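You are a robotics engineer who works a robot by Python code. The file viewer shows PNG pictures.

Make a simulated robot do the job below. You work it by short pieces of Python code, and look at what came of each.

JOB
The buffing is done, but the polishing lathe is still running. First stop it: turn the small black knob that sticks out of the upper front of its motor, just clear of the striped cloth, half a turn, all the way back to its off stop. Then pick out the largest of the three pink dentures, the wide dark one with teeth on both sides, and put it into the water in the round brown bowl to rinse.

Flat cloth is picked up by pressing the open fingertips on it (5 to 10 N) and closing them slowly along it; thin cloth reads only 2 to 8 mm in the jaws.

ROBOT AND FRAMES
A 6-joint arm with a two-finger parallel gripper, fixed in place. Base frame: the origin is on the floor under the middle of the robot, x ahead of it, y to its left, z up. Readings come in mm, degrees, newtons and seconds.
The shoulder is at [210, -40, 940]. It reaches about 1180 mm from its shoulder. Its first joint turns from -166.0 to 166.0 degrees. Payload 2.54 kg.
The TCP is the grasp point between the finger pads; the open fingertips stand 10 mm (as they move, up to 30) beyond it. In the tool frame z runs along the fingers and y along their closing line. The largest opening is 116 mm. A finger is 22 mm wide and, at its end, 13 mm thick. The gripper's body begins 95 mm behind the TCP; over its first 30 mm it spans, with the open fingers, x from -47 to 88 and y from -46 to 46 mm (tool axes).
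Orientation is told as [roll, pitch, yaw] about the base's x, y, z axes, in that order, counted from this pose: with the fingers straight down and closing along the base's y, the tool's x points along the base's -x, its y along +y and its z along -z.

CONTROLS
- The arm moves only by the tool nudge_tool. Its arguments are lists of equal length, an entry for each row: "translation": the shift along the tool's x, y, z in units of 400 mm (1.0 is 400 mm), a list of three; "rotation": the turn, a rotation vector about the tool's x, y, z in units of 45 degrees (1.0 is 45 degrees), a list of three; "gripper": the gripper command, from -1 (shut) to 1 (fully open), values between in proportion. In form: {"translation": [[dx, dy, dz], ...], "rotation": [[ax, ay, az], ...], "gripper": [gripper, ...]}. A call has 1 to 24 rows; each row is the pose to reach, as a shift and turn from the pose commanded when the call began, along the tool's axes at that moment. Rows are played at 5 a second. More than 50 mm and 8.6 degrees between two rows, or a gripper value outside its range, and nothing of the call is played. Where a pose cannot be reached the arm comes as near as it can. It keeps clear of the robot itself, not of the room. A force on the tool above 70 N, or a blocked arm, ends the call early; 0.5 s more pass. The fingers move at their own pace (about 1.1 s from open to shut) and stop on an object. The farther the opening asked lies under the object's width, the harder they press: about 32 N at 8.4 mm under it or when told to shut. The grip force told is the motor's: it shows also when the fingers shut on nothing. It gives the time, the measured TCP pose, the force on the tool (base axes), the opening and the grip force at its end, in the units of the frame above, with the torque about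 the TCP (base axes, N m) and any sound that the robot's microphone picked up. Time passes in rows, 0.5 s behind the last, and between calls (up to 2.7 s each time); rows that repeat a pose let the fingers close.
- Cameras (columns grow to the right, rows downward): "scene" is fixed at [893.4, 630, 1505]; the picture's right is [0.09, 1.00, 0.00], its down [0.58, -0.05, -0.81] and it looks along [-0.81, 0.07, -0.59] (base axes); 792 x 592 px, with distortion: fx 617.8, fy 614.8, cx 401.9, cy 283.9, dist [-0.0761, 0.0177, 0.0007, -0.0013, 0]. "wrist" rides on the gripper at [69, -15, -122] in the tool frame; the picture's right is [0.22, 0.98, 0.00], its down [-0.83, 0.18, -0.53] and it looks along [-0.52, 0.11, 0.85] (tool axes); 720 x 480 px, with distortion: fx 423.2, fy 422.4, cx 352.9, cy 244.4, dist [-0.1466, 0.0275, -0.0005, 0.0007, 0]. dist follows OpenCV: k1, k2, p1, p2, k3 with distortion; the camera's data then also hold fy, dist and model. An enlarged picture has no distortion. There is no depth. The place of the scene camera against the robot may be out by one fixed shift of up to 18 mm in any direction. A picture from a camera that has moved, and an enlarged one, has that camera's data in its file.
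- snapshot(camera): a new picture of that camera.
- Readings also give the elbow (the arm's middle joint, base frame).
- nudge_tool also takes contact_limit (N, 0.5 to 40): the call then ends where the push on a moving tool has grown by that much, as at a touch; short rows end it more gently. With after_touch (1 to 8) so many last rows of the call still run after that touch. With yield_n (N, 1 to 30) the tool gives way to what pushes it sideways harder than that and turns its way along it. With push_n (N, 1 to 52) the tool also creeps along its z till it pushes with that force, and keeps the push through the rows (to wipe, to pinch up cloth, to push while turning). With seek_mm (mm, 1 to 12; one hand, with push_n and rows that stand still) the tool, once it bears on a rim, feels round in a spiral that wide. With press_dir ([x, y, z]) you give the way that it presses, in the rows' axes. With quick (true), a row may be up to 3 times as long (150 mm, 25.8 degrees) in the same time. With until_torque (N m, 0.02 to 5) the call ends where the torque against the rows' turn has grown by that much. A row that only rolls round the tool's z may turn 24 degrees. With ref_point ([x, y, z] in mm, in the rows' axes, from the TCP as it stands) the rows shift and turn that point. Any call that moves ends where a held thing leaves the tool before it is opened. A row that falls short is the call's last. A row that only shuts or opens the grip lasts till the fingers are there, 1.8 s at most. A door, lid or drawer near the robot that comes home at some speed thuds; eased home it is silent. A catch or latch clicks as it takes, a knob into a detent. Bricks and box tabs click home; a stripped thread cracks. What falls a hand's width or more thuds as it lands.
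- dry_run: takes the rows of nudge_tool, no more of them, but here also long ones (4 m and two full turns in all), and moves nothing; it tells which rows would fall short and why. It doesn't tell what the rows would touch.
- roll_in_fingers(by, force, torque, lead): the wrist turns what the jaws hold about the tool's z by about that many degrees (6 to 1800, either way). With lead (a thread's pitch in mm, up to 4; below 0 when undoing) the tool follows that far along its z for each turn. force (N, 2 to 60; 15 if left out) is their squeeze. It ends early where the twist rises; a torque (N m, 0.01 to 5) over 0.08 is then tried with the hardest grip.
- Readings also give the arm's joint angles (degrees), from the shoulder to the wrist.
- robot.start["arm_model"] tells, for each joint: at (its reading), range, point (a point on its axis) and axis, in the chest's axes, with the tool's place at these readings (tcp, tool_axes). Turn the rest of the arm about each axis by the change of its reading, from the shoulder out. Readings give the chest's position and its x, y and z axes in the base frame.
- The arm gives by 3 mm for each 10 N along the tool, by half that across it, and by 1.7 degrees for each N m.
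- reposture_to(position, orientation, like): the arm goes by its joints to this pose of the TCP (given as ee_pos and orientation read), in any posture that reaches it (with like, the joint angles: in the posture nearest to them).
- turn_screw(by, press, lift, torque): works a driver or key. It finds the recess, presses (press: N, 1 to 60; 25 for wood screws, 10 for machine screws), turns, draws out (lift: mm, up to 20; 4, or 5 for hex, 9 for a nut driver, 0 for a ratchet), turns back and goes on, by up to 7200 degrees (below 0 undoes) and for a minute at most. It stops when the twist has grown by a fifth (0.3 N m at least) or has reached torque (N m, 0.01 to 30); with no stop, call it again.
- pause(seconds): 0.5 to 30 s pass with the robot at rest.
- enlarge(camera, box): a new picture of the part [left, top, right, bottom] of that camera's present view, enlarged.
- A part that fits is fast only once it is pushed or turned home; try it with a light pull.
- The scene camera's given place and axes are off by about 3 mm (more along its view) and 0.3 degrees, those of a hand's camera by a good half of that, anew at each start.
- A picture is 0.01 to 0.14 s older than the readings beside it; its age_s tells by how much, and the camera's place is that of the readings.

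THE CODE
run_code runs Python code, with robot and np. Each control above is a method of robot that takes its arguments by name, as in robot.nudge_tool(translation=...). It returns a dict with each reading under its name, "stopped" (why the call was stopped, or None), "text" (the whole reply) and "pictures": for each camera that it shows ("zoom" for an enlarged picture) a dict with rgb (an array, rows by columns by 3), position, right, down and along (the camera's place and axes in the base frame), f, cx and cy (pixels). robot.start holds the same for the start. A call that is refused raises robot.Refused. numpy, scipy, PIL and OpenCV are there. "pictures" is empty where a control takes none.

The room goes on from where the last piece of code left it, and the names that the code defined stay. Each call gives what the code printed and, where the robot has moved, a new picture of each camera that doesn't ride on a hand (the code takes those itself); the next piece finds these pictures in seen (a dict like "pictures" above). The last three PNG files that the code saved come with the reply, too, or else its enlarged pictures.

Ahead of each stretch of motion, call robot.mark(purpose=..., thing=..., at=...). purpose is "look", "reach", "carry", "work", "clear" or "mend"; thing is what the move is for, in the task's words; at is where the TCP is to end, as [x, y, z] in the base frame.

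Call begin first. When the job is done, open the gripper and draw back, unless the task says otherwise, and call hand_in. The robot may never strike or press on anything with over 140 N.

Request:
begin()

```text
The code runs in /workdir/runs/start0.
t: 0.0
ee_pos: [60.4, 482.0, 1280.4]
orientation: [0.1, 0.0, -0.1]
ft_force: [0.0, -0.4, 0.5]
wrist_torque: [-0.02, 0.0, 0.0]
gripper_width: 115.6
grasp_force: 0.1
joint angles: [-106.1, 9.7, 0.0, 68.1, -0.1, 89.9, 106.2]
elbow: [189.8, 31.2, 1377.1]
chest position: [210.0, 1.1, 937.9]
chest axes: [[1.0, 0.0, -0.0003], [0.0, 1.0, -0.001], [0.0003, 0.001, 1.0]]
at 0 s; pictures: scene
```

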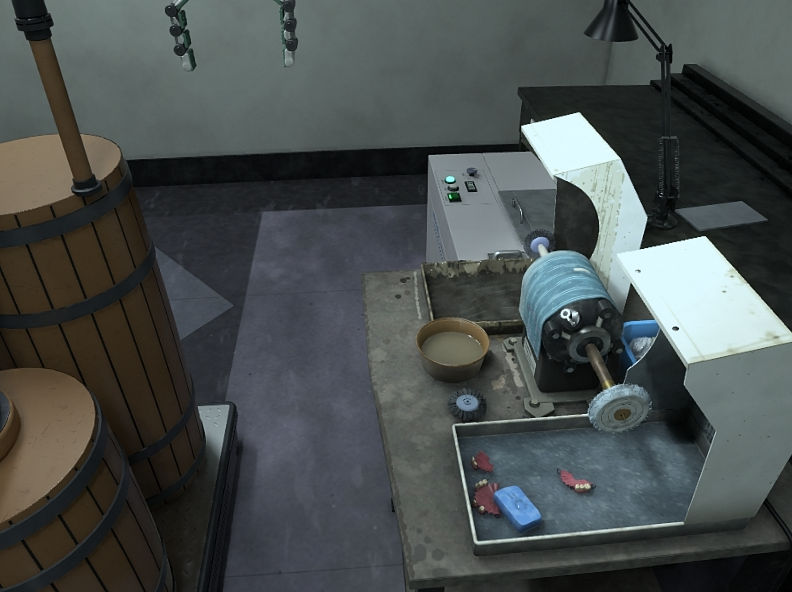

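```python
import json
print({k:v for k,v in robot.start.items() if k not in('pictures',)})
from PIL import Image
def save(p,name):
    Image.fromarray(np.asarray(p['rgb']).astype('uint8')).save(name)
s0=robot.start['pictures']['scene']
print({k:v for k,v in s0.items() if k!='rgb'})
w=robot.snapshot(camera='wrist')
w0=w['pictures']['wrist']
print({k:v for k,v in w0.items() if k!='rgb'})
save(w0,'w0.png')
z1=robot.enlarge(camera='scene',box=[500,230,680,410])['pictures']['zoom']
print({k:v for k,v in z1.items() if k!='rgb'})
save(z1,'z1.png')
z2=robot.enlarge(camera='scene',box=[440,420,620,555])['pictures']['zoom']
save(z2,'z2.png')
```

```text
{'stopped': None, 'text': 't: 0.0\nee_pos: [60.4, 482.0, 1280.4]\norientation: [0.1, 0.0, -0.1]\nft_force: [0.0, -0.4, 0.5]\nwrist_torque: [-0.02, 0.0, 0.0]\ngripper_width: 115.6\ngrasp_force: 0.1\njoint angles: [-106.1, 9.7, 0.0, 68.1, -0.1, 89.9, 106.2]\nelbow: [189.8, 31.2, 1377.1]\nchest position: [210.0, 1.1, 937.9]\nchest axes: [[1.0, 0.0, -0.0003], [0.0, 1.0, -0.001], [0.0003, 0.001, 1.0]]', 't': 0.0, 'ee_pos': [60.4, 482.0, 1280.4], 'orientation': [0.1, 0.0, -0.1], 'ft_force': [0.0, -0.4, 0.5], 'wrist_torque': [-0.02, 0.0, 0.0], 'gripper_width': 115.6, 'grasp_force': 0.1, 'joint angles': [-106.1, 9.7, 0.0, 68.1, -0.1, 89.9, 106.2], 'elbow': [189.8, 31.2, 1377.1], 'chest position': [210.0, 1.1, 937.9], 'chest axes': [[1.0, 0.0, -0.0003], [0.0, 1.0, -0.001], [0.0003, 0.001, 1.0]], 'arm_model': {'at': [-106.13, 9.65, 0.0, 68.08, -0.1, 89.9, 106.18], 'range': [[-164.0, 164.0], [-52.0, 84.0], [0.0, 0.0], [28.0, 167.0], [-164.0, 164.0], [-115.0, 115.0], [-172.0, 172.0]], 'point': [[-0.3, -40.8, -159.3], [-0.3, -40.9, 0.7], [-6.6, -19.6, 132.4], [-21.2, 30.3, 439.7], [-123.0, 382.0, 587.4], [-150.8, 478.1, 587.5], [-150.7, 478.3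, 522.5]], 'axis': [[0.0003, 0.001, -1.0], [0.0, 0.0, 0.0], [0.0, 0.0, 0.0], [0.0, 0.0, 0.0], [-0.2778, 0.9607, 0.0009], [-0.9607, -0.2778, -0.0024], [0.0016, 0.0032, -1.0]], 'slides': [False, False, False, False, False, False, False], 'tcp': [-150.4, 478.9, 342.5], 'tool_axes': [[-1.0, 0.001, -0.0016], [0.0009, 1.0, 0.0032], [0.0016, 0.0032, -1.0]]}}
{'position': array([ 893.4,  630. , 1505. ]), 'right': array([0.0878, 0.9961, 0.    ]), 'down': array([ 0.5847, -0.0515, -0.8096]), 'along': array([-0.8065,  0.0711, -0.587 ]), 'f': 617.8, 'cx': 401.9, 'cy': 283.9, 'fy': 614.8, 'dist': array([-0.0761,  0.0177,  0.0007, -0.0013,  0.    ]), 'model': 'radial', 'age_s': 0.091}
{'position': array([  -8.8,  467. , 1402. ]), 'right': array([-2.146e-01,  9.767e-01,  8.000e-04]), 'down': array([0.826 , 0.1811, 0.5338]), 'along': array([ 0.5212,  0.1151, -0.8456]), 'f': 423.2, 'cx': 352.9, 'cy': 244.4, 'fy': 422.4, 'dist': array([-0.1466,  0.0275, -0.0005,  0.0007,  0.    ]), 'model': 'radial', 'age_s': 0.046}
{'position': array([ 893.4,  630. , 1505. ]), 'right': array([0.0878, 0.9961, 0.    ]), 'down': array([ 0.5847, -0.0515, -0.8096]), 'along': array([-0.8065,  0.0711, -0.587 ]), 'f': 1969.6, 'cx': -213.2, 'cy': 175.9, 'age_s': 0.065}
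at 4 s; pictures: w0.png, z1.png, z2.png
```

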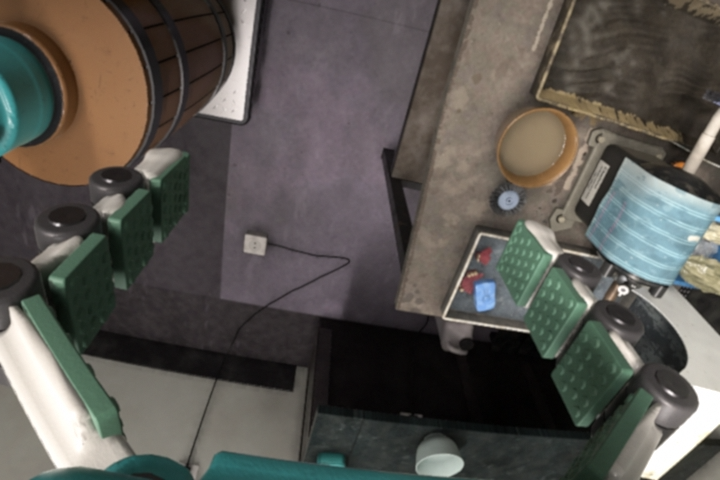

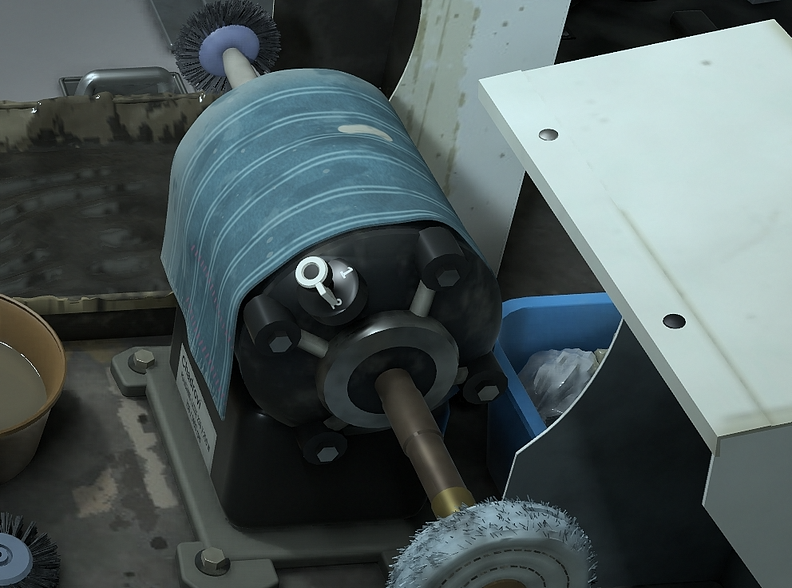

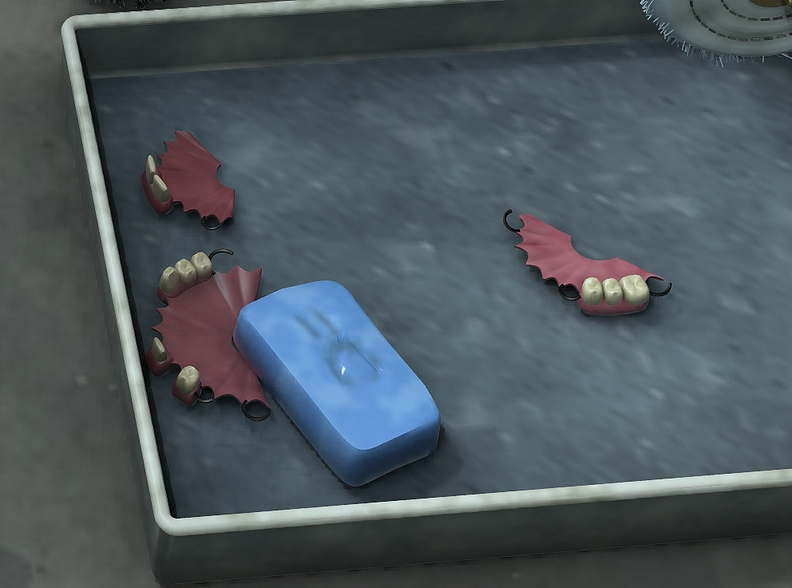

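```python
z3=robot.enlarge(camera='scene',box=[540,293,604,341])['pictures']['zoom']
save(z3,'z3.png')
z4=robot.enlarge(camera='scene',box=[455,465,555,540])['pictures']['zoom']
save(z4,'z4.png')
z5=robot.enlarge(camera='wrist',box=[560,230,710,330])['pictures']['zoom']
save(z5,'z5.png')
for z in(z3,z4,z5): print(z['rgb'].shape,{k:v for k,v in z.items() if k!='rgb'})
```

```text
(588, 792, 3) {'position': array([ 893.4,  630. , 1505. ]), 'right': array([0.0878, 0.9961, 0.    ]), 'down': array([ 0.5847, -0.0515, -0.8096]), 'along': array([-0.8065,  0.0711, -0.587 ]), 'f': 7452.8, 'cx': -1672.1, 'cy': -110.9, 'age_s': 0.115}
(588, 792, 3) {'position': array([ 893.4,  630. , 1505. ]), 'right': array([0.0878, 0.9961, 0.    ]), 'down': array([ 0.5847, -0.0515, -0.8096]), 'along': array([-0.8065,  0.0711, -0.587 ]), 'f': 4618.8, 'cx': -387.5, 'cy': -1370.1, 'age_s': 0.059}
(482, 720, 3) {'position': array([  -8.8,  467. , 1402. ]), 'right': array([-2.146e-01,  9.767e-01,  8.000e-04]), 'down': array([0.826 , 0.1811, 0.5338]), 'along': array([ 0.5212,  0.1151, -0.8456]), 'f': 1619.4, 'cx': -821.6, 'cy': 86.0, 'age_s': 0.024}
at 7 s; pictures: z3.png, z4.png, z5.png
```

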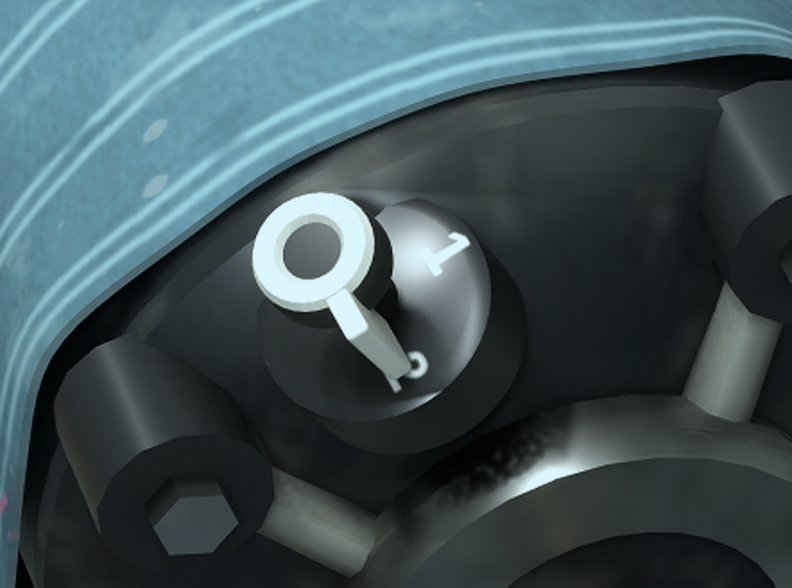

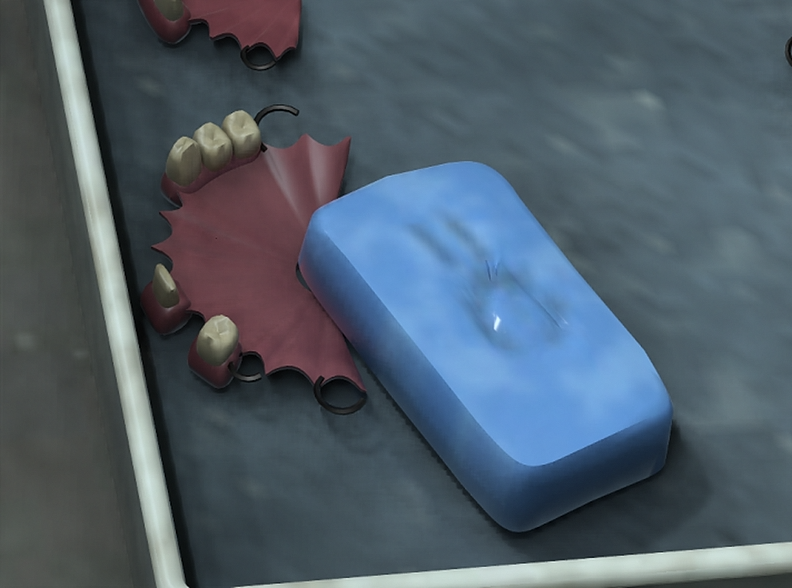

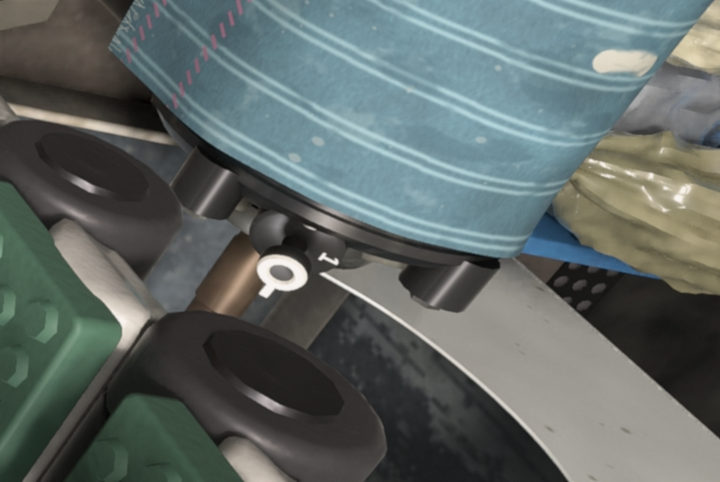

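```python
import cv2
from scipy.spatial.transform import Rotation as Rot
np.set_printoptions(precision=3,suppress=True)
def ray(p,u,v):
    if 'dist' in p and p['dist'] is not None:
        K=np.array([[p['f'],0,p['cx']],[0,p.get('fy',p['f']),p['cy']],[0,0,1]])
        x,y=cv2.undistortPointsIter(np.array([[[u,v]]],float),K,np.array(p['dist']),None,None,(3,100,1e-9))[0,0]
    else:
        x=(u-p['cx'])/p['f'];y=(v-p['cy'])/p.get('fy',p['f'])
    d=p['along']+x*p['right']+y*p['down']
    return np.array(p['position'],float),d/np.linalg.norm(d)
def proj(p,P):
    P=np.atleast_2d(P)-p['position']
    z=P@p['along'];x=P@p['right']/z;y=P@p['down']/z
    if 'dist' in p and p['dist'] is not None:
        k1,k2,p1,p2,k3=p['dist'];r2=x*x+y*y;g=1+k1*r2+k2*r2**2+k3*r2**3
        x,y=x*g+2*p1*x*y+p2*(r2+2*x*x),y*g+p1*(r2+2*y*y)+2*p2*x*y
    return np.c_[p['f']*x+p['cx'],p.get('fy',p['f'])*y+p['cy']]
def tri(*obs):
    A=np.zeros((3,3));b=np.zeros(3);rs=[]
    for p,u,v in obs:
        o,d=ray(p,u,v);M=np.eye(3)-np.outer(d,d);A+=M;b+=M@o;rs.append((o,M))
    X=np.linalg.solve(A,b)
    return X,[round(float(np.linalg.norm(M@(X-o))),2) for o,M in rs]
def onz(p,u,v,z):
    o,d=ray(p,u,v);return o+d*(z-o[2])/d[2]
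print(tri((z3,312,251),(z5,282,272)))
print('1',tri((z3,446,253),(z5,329,259)))
print('ptr',tri((z3,355,335),(z5,264,295)))
z6=robot.enlarge(camera='wrist',box=[600,268,660,308])['pictures']['zoom']
save(z6,'z6.png')
z7=robot.enlarge(camera='wrist',box=[420,220,585,330])['pictures']['zoom']
save(z7,'z7.png')
z8=robot.enlarge(camera='wrist',box=[460,95,640,215])['pictures']['zoom']
save(z8,'z8.png')
```

```text
(array([250.789, 912.565, 969.719]), [2.5, 2.5])
1 (array([245.634, 930.956, 964.001]), [2.47, 2.47])
ptr (array([262.737, 914.466, 967.187]), [2.22, 2.22])
at 11 s; pictures: z6.png, z7.png, z8.png
```

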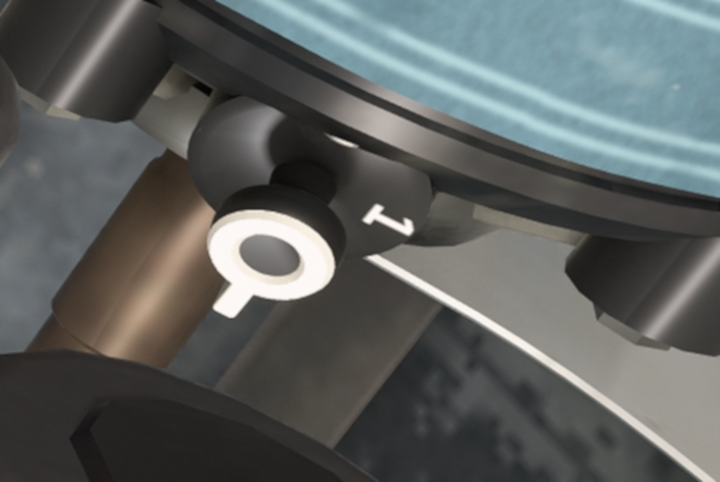

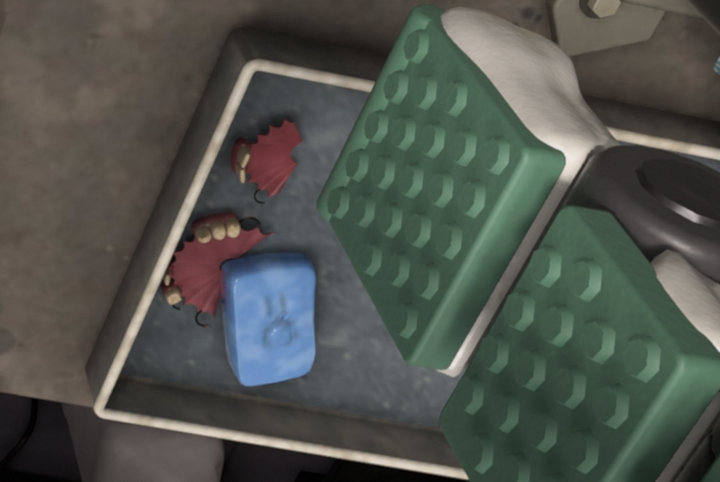

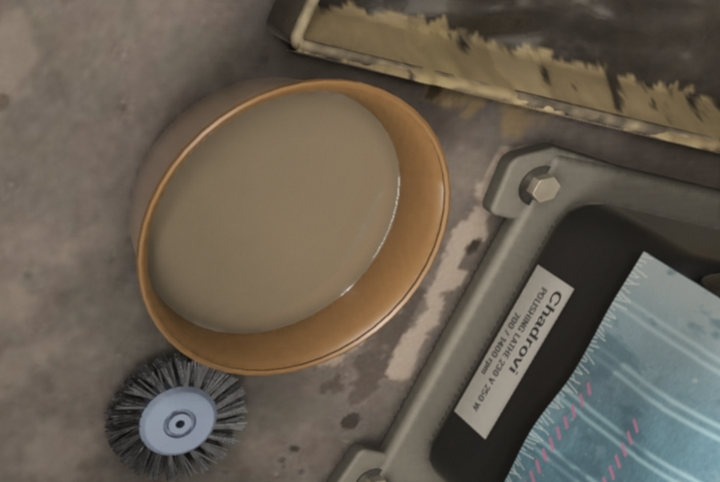

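```python
z9=robot.enlarge(camera='scene',box=[150,0,320,100])['pictures']['zoom']
save(z9,'z9.png')
z10=robot.enlarge(camera='scene',box=[400,300,580,435])['pictures']['zoom']
save(z10,'z10.png')
z11=robot.enlarge(camera='scene',box=[560,200,792,450])['pictures']['zoom']
save(z11,'z11.png')
tcp=np.array([60.4,482,1280.4])
print(proj(z9,[tcp,tcp+[0,57.8,-10],tcp+[0,-57.8,-10]]))
```

```text
[[390.361 330.096]
 [599.144 360.761]
 [190.831 371.107]]
at 14 s; pictures: z9.png, z10.png, z11.png
```

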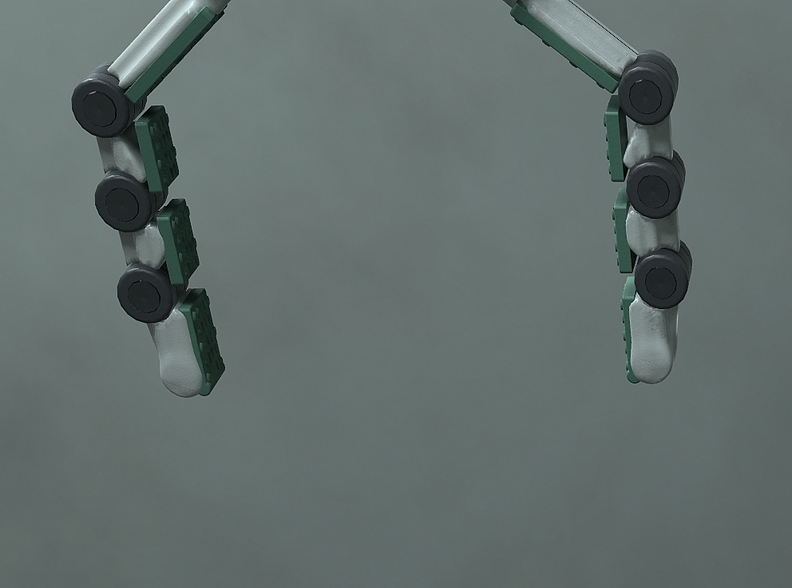

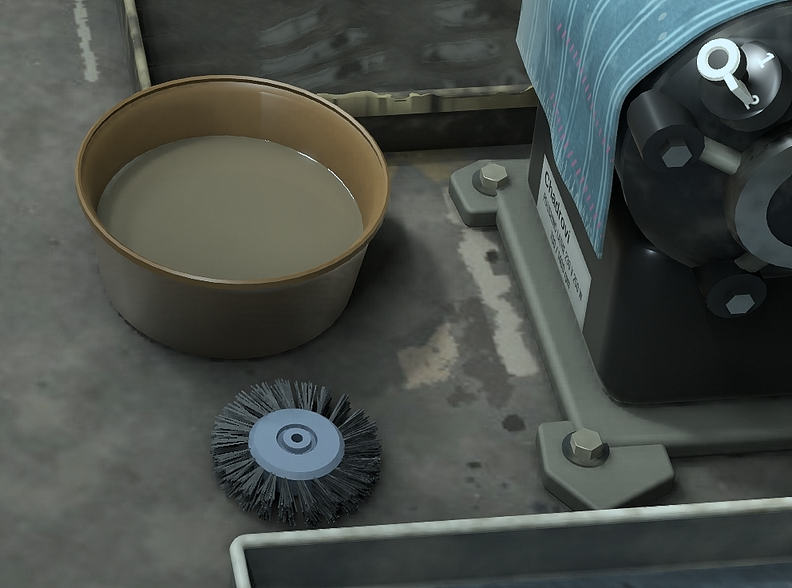

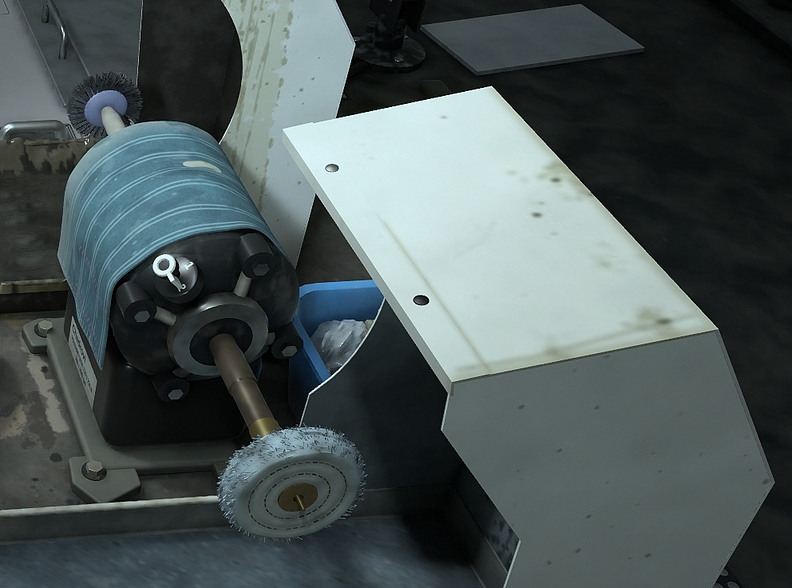

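```python
from scipy.optimize import least_squares
def sh(p,s,r=np.zeros(3)):
    q=dict(p);q['position']=np.array(p['position'])+s
    R=Rot.from_rotvec(np.radians(r)).as_matrix()
    for k in('right','down','along'): q[k]=R@np.array(p[k])
    return q
C={'knob':((z3,312,251),(z6,270,255)),'one':((z3,446,253),(z6,389,219)),'brush':((z10,297,437),(z8,179,424)),
'bolt':((z10,494,173),(z8,545,188)),'trayFL':((z2,70,22),(z7,252,65)),'trayNL':((z2,168,525),(z7,100,410)),'tooth':((z4,219,328),(z7,173,297))}
def res(x):
    s=x[:3];r=x[3:6];rw=x[6:9];out=[]
    for k,(a,b) in C.items():
        o1,d1=ray(sh(a[0],s,r),*a[1:]);o2,d2=ray(sh(b[0],np.zeros(3),rw),*b[1:])
        n=np.cross(d1,d2);n/=np.linalg.norm(n);out.append((o1-o2)@n/0.6)
    P=proj(sh(z9,s,r),[tcp+[0,57.8,-10],tcp+[0,-57.8,-10]])
    out+=list(((P-np.array([[627,372],[216,382]]))/3.5/np.array([1,2])).ravel())
    out+=list(s/10)+list(r/0.3)+list(rw/0.25)
    return np.array(out)
f=least_squares(res,np.zeros(9));print(f.x,f.fun)
S,RS=f.x[:3],f.x[3:6]
for k,(a,b) in C.items(): print(k,tri((sh(a[0],S,RS),)+a[1:],b))
```

```text
[-4.018 -4.13   3.348 -0.185 -0.091  0.187  0.16   0.118 -0.086] [ 0.31   0.218 -0.157  0.035 -0.687  1.21  -0.996 -0.341 -0.048  0.531
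  0.153 -0.402 -0.413  0.335 -0.617 -0.302  0.622  0.64   0.473 -0.345]
knob (array([248.131, 905.325, 973.98 ]), [0.45, 0.45])
one (array([242.743, 923.646, 968.007]), [0.51, 0.51])
brush (array([230.537, 782.177, 791.977]), [0.81, 0.81])
bolt (array([ 95.044, 886.732, 792.641]), [0.94, 0.94])
trayFL (array([291.262, 750.516, 808.661]), [0.87, 0.87])
trayNL (array([480.528, 750.964, 807.626]), [0.12, 0.12])
tooth (array([421.721, 769.021, 792.303]), [0.86, 0.86])
at 14 s; pictures: none, as the robot has not moved
```

```python
def SC(p): return sh(p,S,RS)
def crop(p,box,k,name):
    im=Image.fromarray(p['rgb'].astype('uint8')).crop(box);im.resize((im.width*k,im.height*k),Image.BICUBIC).save(name)
crop(z3,(230,170,530,470),3,'c1.png')
crop(z6,(160,70,460,340),3,'c2.png')
z12=robot.enlarge(camera='wrist',box=[520,250,720,480])['pictures']['zoom'];save(z12,'z12.png')
```

```text
at 17 s; pictures: c1.png, c2.png, z12.png
```

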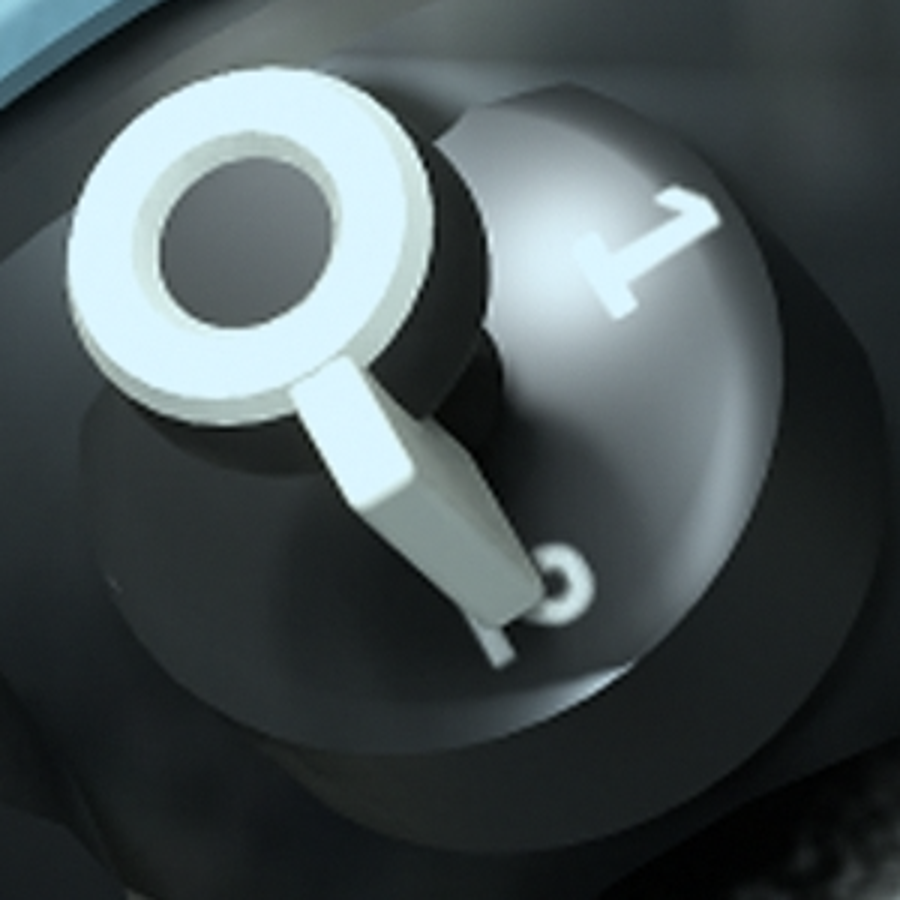

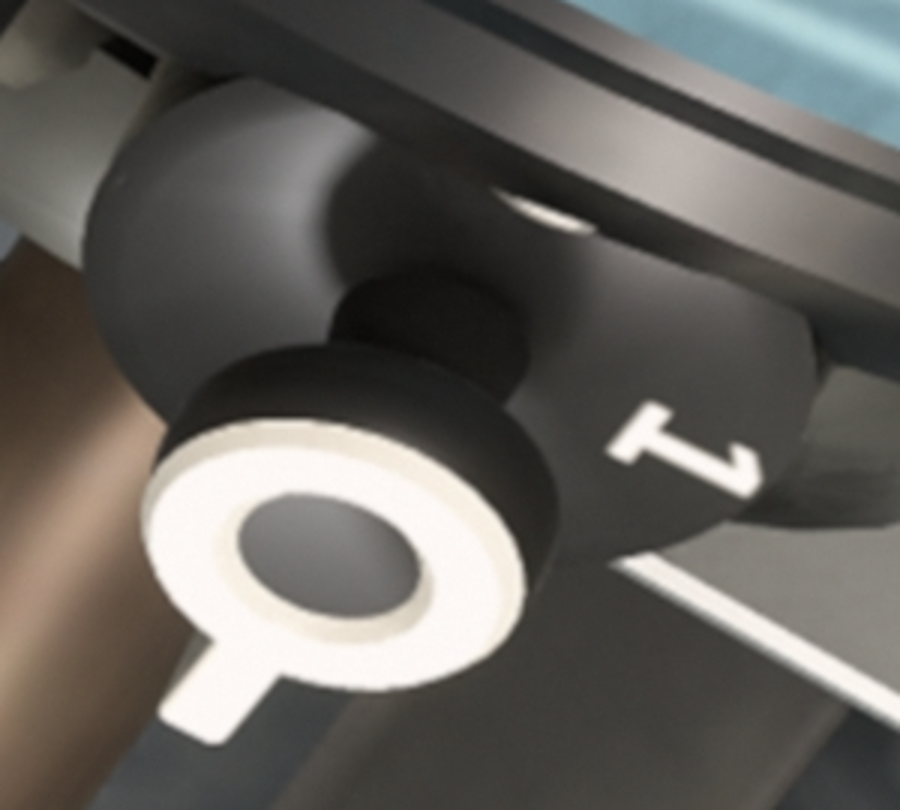

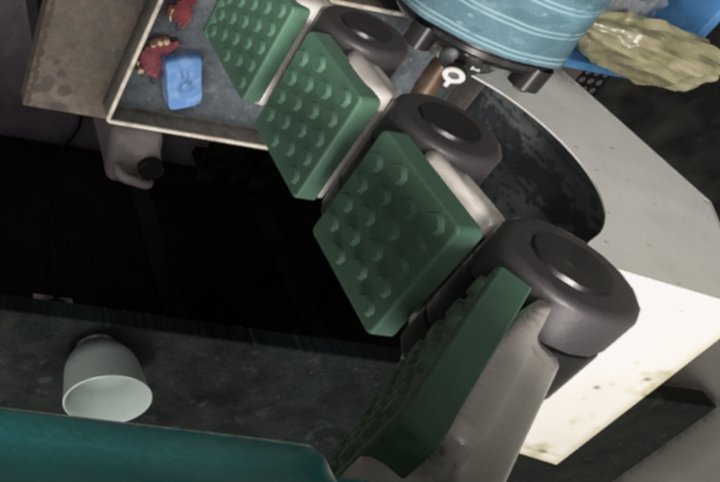

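```python
p1=np.array([(68,265),(85,185),(130,125),(200,80),(275,68),(345,95),(392,150),(405,215),(385,295),(345,350),(285,385),(215,398),(140,378),(88,330)])/3+[230-1/3,170-1/3]
p2=np.array([(146,530),(175,478),(235,452),(305,447),(385,465),(455,510),(500,565),(505,620),(470,665),(380,690),(290,675),(210,638),(165,590)])/3+[160-1/3,70-1/3]
def circ_res(cam,pts,c,n,r):
    out=[]
    for u,v in pts:
        o,d=ray(cam,u,v);X=o+d*((c-o)@n)/(d@n);out.append(np.linalg.norm(X-c)-r)
    return out
def nn(a,b): 
    n=np.array([a,b,1.]);return n/np.linalg.norm(n)
RW=f.x[6:9]
def r2(x): return circ_res(SC(z3),p1,x[:3],nn(*x[3:5]),x[5])+circ_res(sh(z6,np.array([0,0,x[6]]),RW),p2,x[:3],nn(*x[3:5]),x[5])
g=least_squares(r2,[248,905,974,0.3,-0.3,7,0]);print(g.x,nn(*g.x[3:5]),np.abs(g.fun).max())
Kc=g.x[:3];Kn=nn(*g.x[3:5])
Z6=sh(z6,np.array([0,0,g.x[6]]),RW)
def t2(a,b): return tri((SC(z3),a[0]/3+230-1/3,a[1]/3+170-1/3),(Z6,b[0]/3+160-1/3,b[1]/3+70-1/3))
for nm,a,b in [('ptrL',(362,510),(160,712)),('ptrR',(413,475),(220,745)),('1baseA',(578,240),(655,402)),('1baseB',(620,320),(608,450)),('1top',(718,220),(750,497))]:
    X,e=t2(a,b);d=X-Kc;print(nm,X,e,'ax',d@Kn,'rad',np.linalg.norm(d-(d@Kn)*Kn))
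# overlay axis circles
def circle(c,n,r,N=60):
    a=np.cross(n,[0,1,0.1]);a/=np.linalg.norm(a);b=np.cross(n,a);t=np.linspace(0,2*np.pi,N)
    return c+r*(np.outer(np.cos(t),a)+np.outer(np.sin(t),b))
def overlay(cam,lines,name,box=None,k=1):
    im=Image.fromarray(cam['rgb'].astype('uint8'))
    if box is None: box=(0,0,im.width,im.height)
    im=np.array(im.crop(box).resize(((box[2]-box[0])*k,(box[3]-box[1])*k),Image.BICUBIC))
    cols=[(255,0,0),(0,255,0),(255,255,0),(0,255,255),(255,0,255)]
    for i,L in enumerate(lines):
        q=(proj(cam,L)-np.array(box[:2])+.5)*k-.5
        if len(q)==1: cv2.drawMarker(im,tuple(int(round(v)) for v in q[0]),cols[i%5],0,10,1)
        else: cv2.polylines(im,[np.round(q*8).astype(np.int32)],False,cols[i%5],1,cv2.LINE_AA,3)
    Image.fromarray(im).save(name)
L=[circle(Kc,Kn,g.x[5]),np.array([Kc,Kc-30*Kn]),circle(Kc-8*Kn,Kn,7.3),circle(Kc-18*Kn,Kn,3.7),circle(Kc-19*Kn,Kn,14.5)]
overlay(SC(z3),L,'c1.png',(230,170,530,470),3);overlay(Z6,L,'c2.png',(160,70,460,340),3)
```

```text
[248.193 905.126 974.922   0.397  -0.799   6.712  -0.272] [ 0.296 -0.596  0.746] 0.12696460394218612
ptrL [259.811 906.979 970.681] [0.09, 0.09] ax -0.8286971201408883 rad 12.478007031305339
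ptrR [259.861 908.755 972.415] [0.04, 0.04] ax -0.5791789549040813 rad 12.460587117830515
1baseA [240.956 921.839 967.579] [0.07, 0.07] ax -17.589221000970436 rad 8.731052609318638
1baseB [244.51  922.546 966.44 ] [0.07, 0.07] ax -17.808353147585642 rad 8.475878606191719
1top [243.331 926.209 970.244] [0.04, 0.04] ax -17.50459118274362 rad 13.5507967674778
at 17 s; pictures: c1.png, c2.png
```

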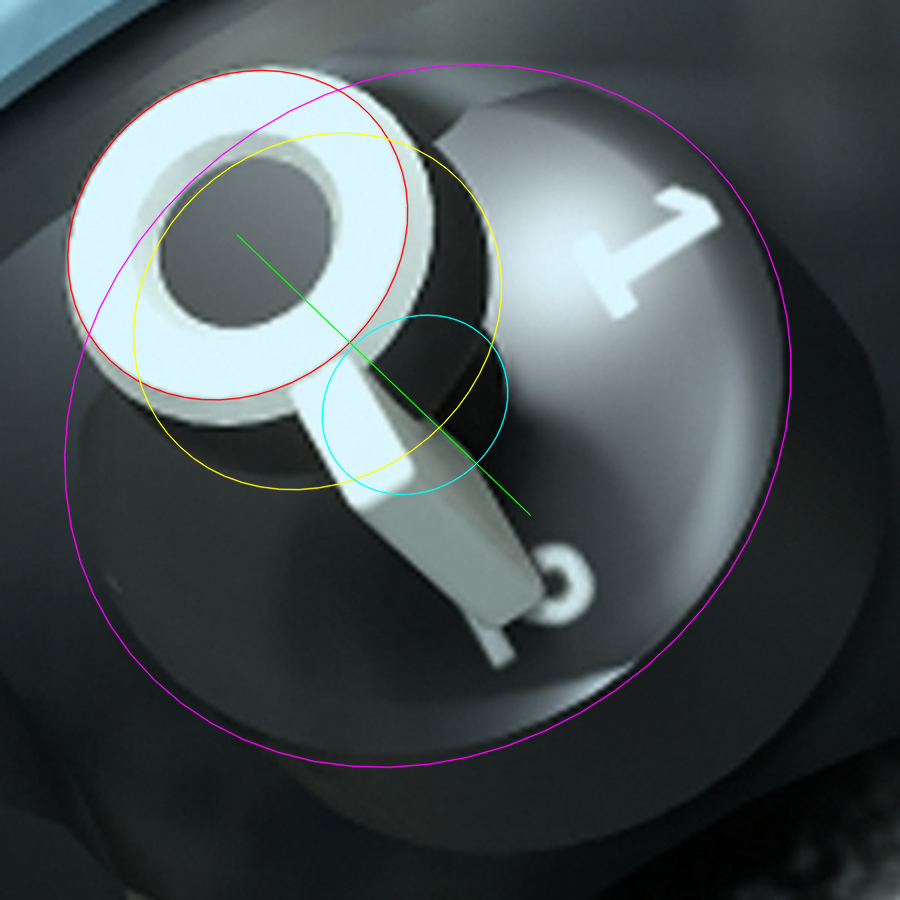

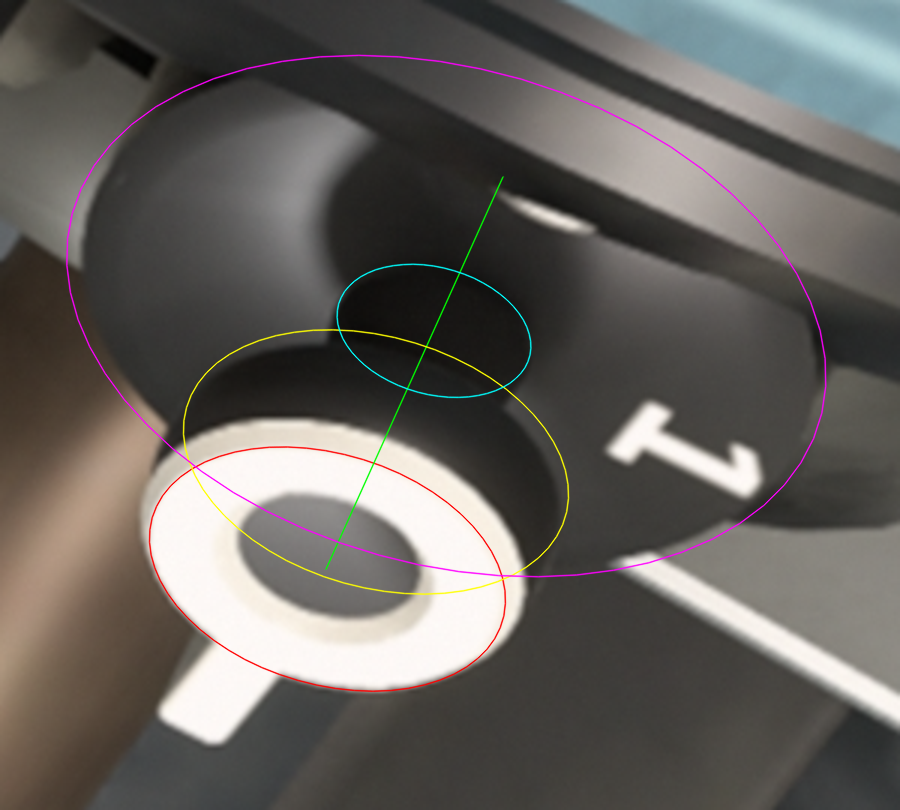

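```python
Kp=np.array([1,0,0.])-Kn[0]*Kn;Kp/=np.linalg.norm(Kp);Kq=np.cross(Kn,Kp)
KF=np.array([Kp,Kq,Kn])
def W0(p): return sh(p,np.array([0,0,g.x[6]]),RW)
a=[(45,367),(130,300),(220,220),(300,160),(400,112),(500,83),(600,72),(700,57),(770,55)]
b=[(200,130),(260,172),(330,208),(400,238),(470,255),(515,258)]
ex=np.array([1.,0,0])
h=least_squares(lambda x:circ_res(SC(z3),a,x[:3],ex,x[3])+circ_res(W0(z5),b,x[:3],ex,x[3]),[225,960,905,75]);print(h.x,h.fun)
for u,v in a:
    o,d=ray(SC(z3),u,v);X=o+d*(h.x[0]-o[0])/d[0];print(X,KF@(X-Kc))
print('ptr',KF@(np.array([259.83,907.87,971.55])-Kc))
X,e=tri((SC(z3),196,520),(W0(z6),45,105));print('boltL',X,e,KF@(X-Kc))
X,e=tri((SC(z1),449,276),(W0(z6),635,330));print('boltR',X,e,KF@(X-Kc))
print('hood corner',tri((SC(z11),284,129),(W0(z12),588,243)))
print('hood far',tri((SC(z11),718,329),(W0(z12),557,464)))
for uv in [(284,129),(492,87),(718,329),(452,381)]: print(onz(SC(z11),*uv,1075))
# bowl rim
a=[(77,170),(100,117),(160,83),(230,75),(300,87),(360,125),(389,185),(370,240),(310,277),(230,288),(150,270),(95,225)]
b=[(137,260),(150,200),(200,133),(270,90),(330,79),(400,100),(443,155),(450,210),(425,275),(370,335),(300,369),(240,375),(180,355),(147,310)]
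ez=np.array([0,0,1.])
hb=least_squares(lambda x:circ_res(SC(z10),a,x[:3],ez,x[3])+circ_res(W0(z8),b,x[:3],ez,x[3]),[150,770,830,60]);print('bowl rim',hb.x,np.abs(hb.fun).max())
a=[(97,205),(125,163),(180,140),(240,136),(300,153),(345,187),(363,225)]
b=[(350,97),(388,130),(400,185),(385,240),(345,293),(290,324),(230,332),(180,317)]
hw=least_squares(lambda x:circ_res(SC(z10),a,x[:3],ez,x[3])+circ_res(W0(z8),b,x[:3],ez,x[3]),[150,770,810,55]);print('water',hw.x,np.abs(hw.fun).max())
```

```text
[223.828 953.313 911.551  69.312] [ 3.074 -0.549 -0.639  0.316  0.231 -0.457 -1.827 -0.557  0.3   -1.915
 -0.376 -0.273  1.7    0.646  0.324]
[223.828 886.134 938.507] [-18.36  -37.573 -23.056]
[223.828 895.104 948.158] [-18.933 -24.54  -21.207]
[223.828 904.285 959.636] [-19.891 -10.202 -18.119]
[223.828 912.6   968.036] [-20.296   1.538 -16.812]
[223.828 923.538 974.397] [-19.745  14.053 -18.589]
[223.828 934.886 977.894] [-18.455  25.101 -22.749]
[223.828 946.684 978.709] [-16.462  34.825 -29.177]
[223.828 958.377 980.118] [-14.626  44.838 -35.099]
[223.828 966.808 979.842] [-13.003  51.251 -40.333]
ptr [12.402  0.038 -0.706]
boltL [252.071 896.315 938.024] [0.02, 0.02] [ 10.61  -29.922 -21.125]
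boltR [251.572 966.169 970.256] [0.07, 0.07] [ 15.596  44.766 -38.887]
hood corner (array([ 280.274,  944.007, 1092.148]), [0.22, 0.22])
hood far (array([ 483.063, 1048.686, 1118.136]), [0.05, 0.05])
[ 255.474  956.845 1075.   ]
[ 222.564 1095.461 1075.   ]
[ 438.199 1095.354 1075.   ]
[ 460.898  956.055 1075.   ]
bowl rim [127.648 773.053 829.167  61.211] 1.3490849628919364
water [127.189 772.865 804.466  52.705] 0.7665757214814519
at 17 s; pictures: none, as the robot has not moved
```

```python
R0=np.diag([-1.,1,-1])
def Rof(r): return Rot.from_euler('xyz',r['orientation'],degrees=True).as_matrix()@R0
cur=robot.start
def G(w): return float(np.clip(w/116*2-1,-1,1))
def rows(poses,ref=None):
    P,R=ref if ref is not None else (np.array(cur['ee_pos']),Rof(cur))
    T=[];A=[];prev=np.zeros(3)
    for p,r,w in poses:
        T.append((R.T@(np.array(p)-P)/400).tolist())
        v=np.degrees(Rot.from_matrix(R.T@r).as_rotvec());n=np.linalg.norm(v)
        if n>1e-6:
            v2=v-360*v/n
            if np.linalg.norm(v2-prev)<np.linalg.norm(v-prev): v=v2
        prev=v;A.append((v/45).tolist())
    return dict(translation=T,rotation=A,gripper=[G(w) for _,_,w in poses])
def slerp(Ra,Rb,s): return Ra@Rot.from_rotvec(Rot.from_matrix(Ra.T@Rb).as_rotvec()*s).as_matrix()
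def ease(N):
    t=np.arange(1,N+1)/N;return t*t*(3-2*t)
def line(Pa,Ra,wa,Pb,Rb,wb,N): return [(Pa+(Pb-Pa)*s,slerp(Ra,Rb,s),wa+(wb-wa)*min(1,s*1.1)) for s in ease(N)]
def go(poses,ref=None,**kw):
    global cur
    cur=robot.nudge_tool(**rows(poses,ref),**kw);print(cur['text']);print('stopped',cur['stopped']);return cur
RK=np.c_[-Kp,Kq,-Kn];print(np.linalg.det(RK))
Ppre=Kc+Kn*65
test=[(Ppre,RK,36),(Kc+Kn*15,RK,36)]+[(Kc+Kn*15,Rot.from_rotvec(Kn*np.radians(a)).as_matrix()@RK,10) for a in(45,90,135,170,200)]
print(robot.dry_run(**rows(test))['text'])
```

```text
0.9999999999999998
every row is in reach
at 20 s; pictures: scene
```

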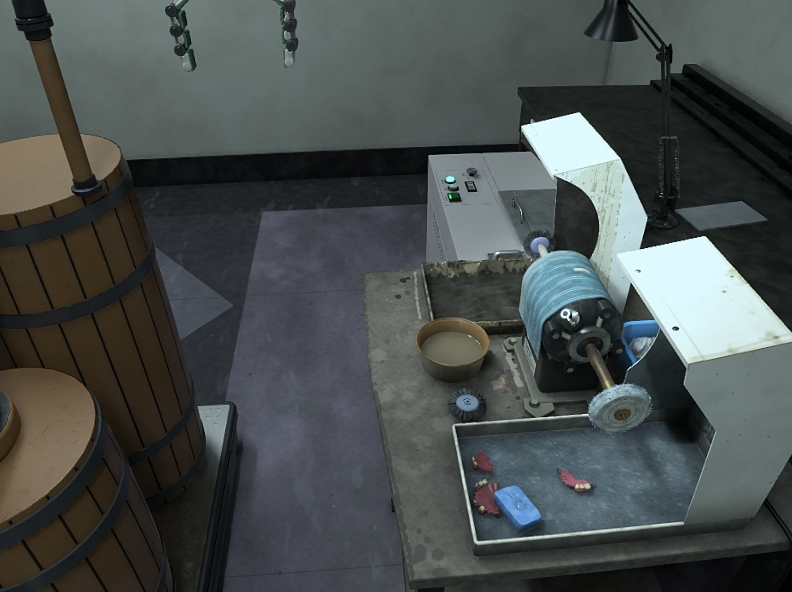

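```python
def bez(ctrl,N):
    ctrl=np.array(ctrl,float);t=np.linspace(0,1,400)[:,None];pts=[c[None]*np.ones_like(t) for c in ctrl]
    while len(pts)>1: pts=[a*(1-t)+b*t for a,b in zip(pts[:-1],pts[1:])]
    c=pts[0];s=np.r_[0,np.cumsum(np.linalg.norm(np.diff(c,axis=0),axis=1))];e=ease(N)
    return np.c_[[np.interp(e*s[-1],s,c[:,i]) for i in range(3)]].T,e
P0=np.array(cur['ee_pos']);Ra=Rof(cur)
pts,e=bez([P0,Ppre+Kn*130,Ppre],18)
poses=[(p,slerp(Ra,RK,min(1,s*1.1)),116+(30-116)*min(1,s*1.2)) for p,s in zip(pts,e)]
robot.mark(purpose='reach',thing='small black knob of the polishing lathe',at=(Kc+Kn*17).tolist())
go(poses)
w1=robot.snapshot(camera='wrist')['pictures']['wrist'];save(w1,'w1.png')
a1=robot.enlarge(camera='scene',box=[470,220,630,340])['pictures']['zoom'];save(a1,'a1.png')
print(proj(w1,Kc))
```

```text
t: 24.5
ee_pos: [266.8, 865.6, 1025.3]
orientation: [39.8, 13.3, 10.9]
ft_force: [0.3, 0.2, 0.5]
wrist_torque: [0.0, -0.01, 0.01]
gripper_width: 30.2
grasp_force: 0.1
joint angles: [-80.4, 39.0, 0.0, 101.0, 27.6, 57.5, 66.1]
elbow: [257.1, 235.7, 1285.2]
joints allow a turn about the tool's z of: [100.0, -230.0]
chest position: [210.6, 1.0, 939.3]
chest axes: [[1.0, 0.0, -0.0005], [0.0, 1.0, -0.002], [0.0005, 0.002, 1.0]]
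stopped None
[[353.702 160.256]]
at 25 s; pictures: scene, w1.png, a1.png
```

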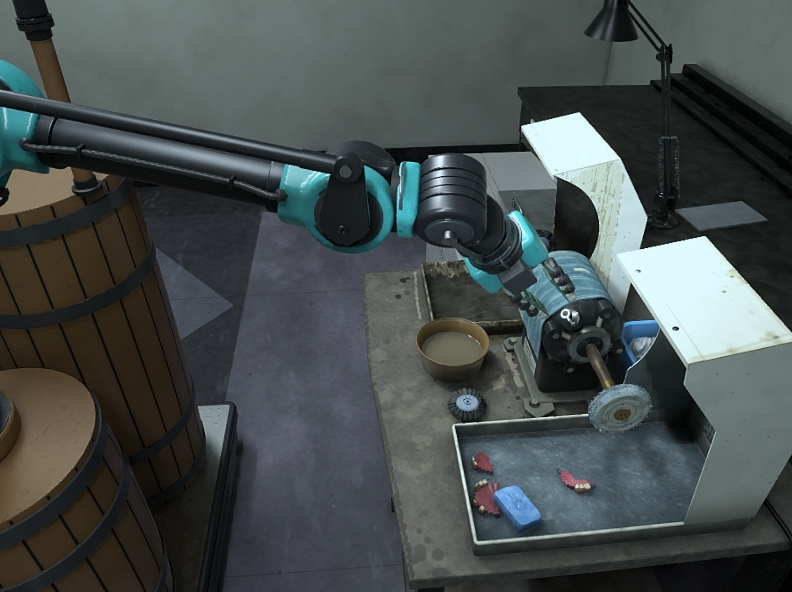

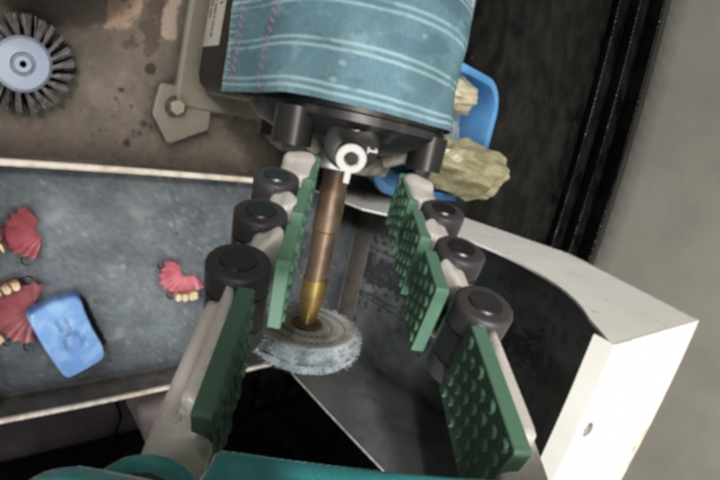

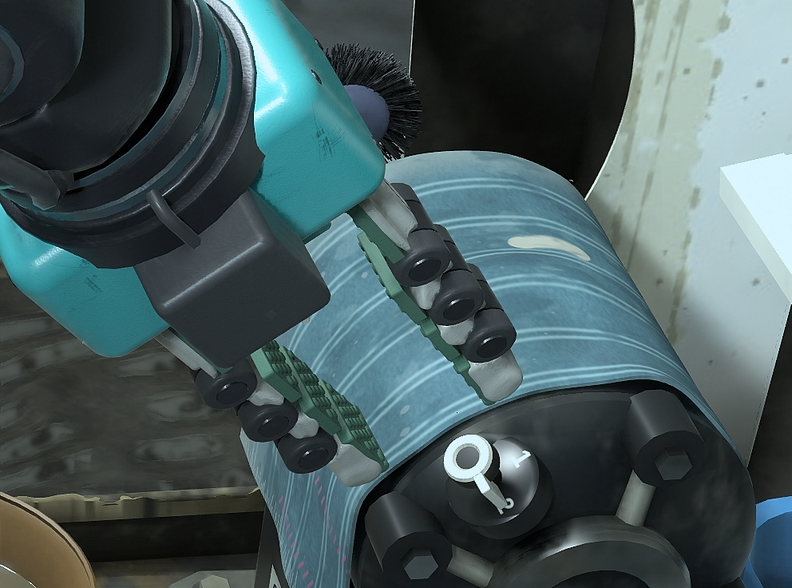

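```python
r1=cur
b1=robot.enlarge(camera='wrist',box=[265,105,445,225])['pictures']['zoom'];save(b1,'b1.png')
b2=robot.enlarge(camera='wrist',box=[0,260,150,385])['pictures']['zoom'];save(b2,'b2.png')
a2=robot.enlarge(camera='scene',box=[525,280,597,334])['pictures']['zoom'];save(a2,'a2.png')
```

```text
at 29 s; pictures: b1.png, b2.png, a2.png
```

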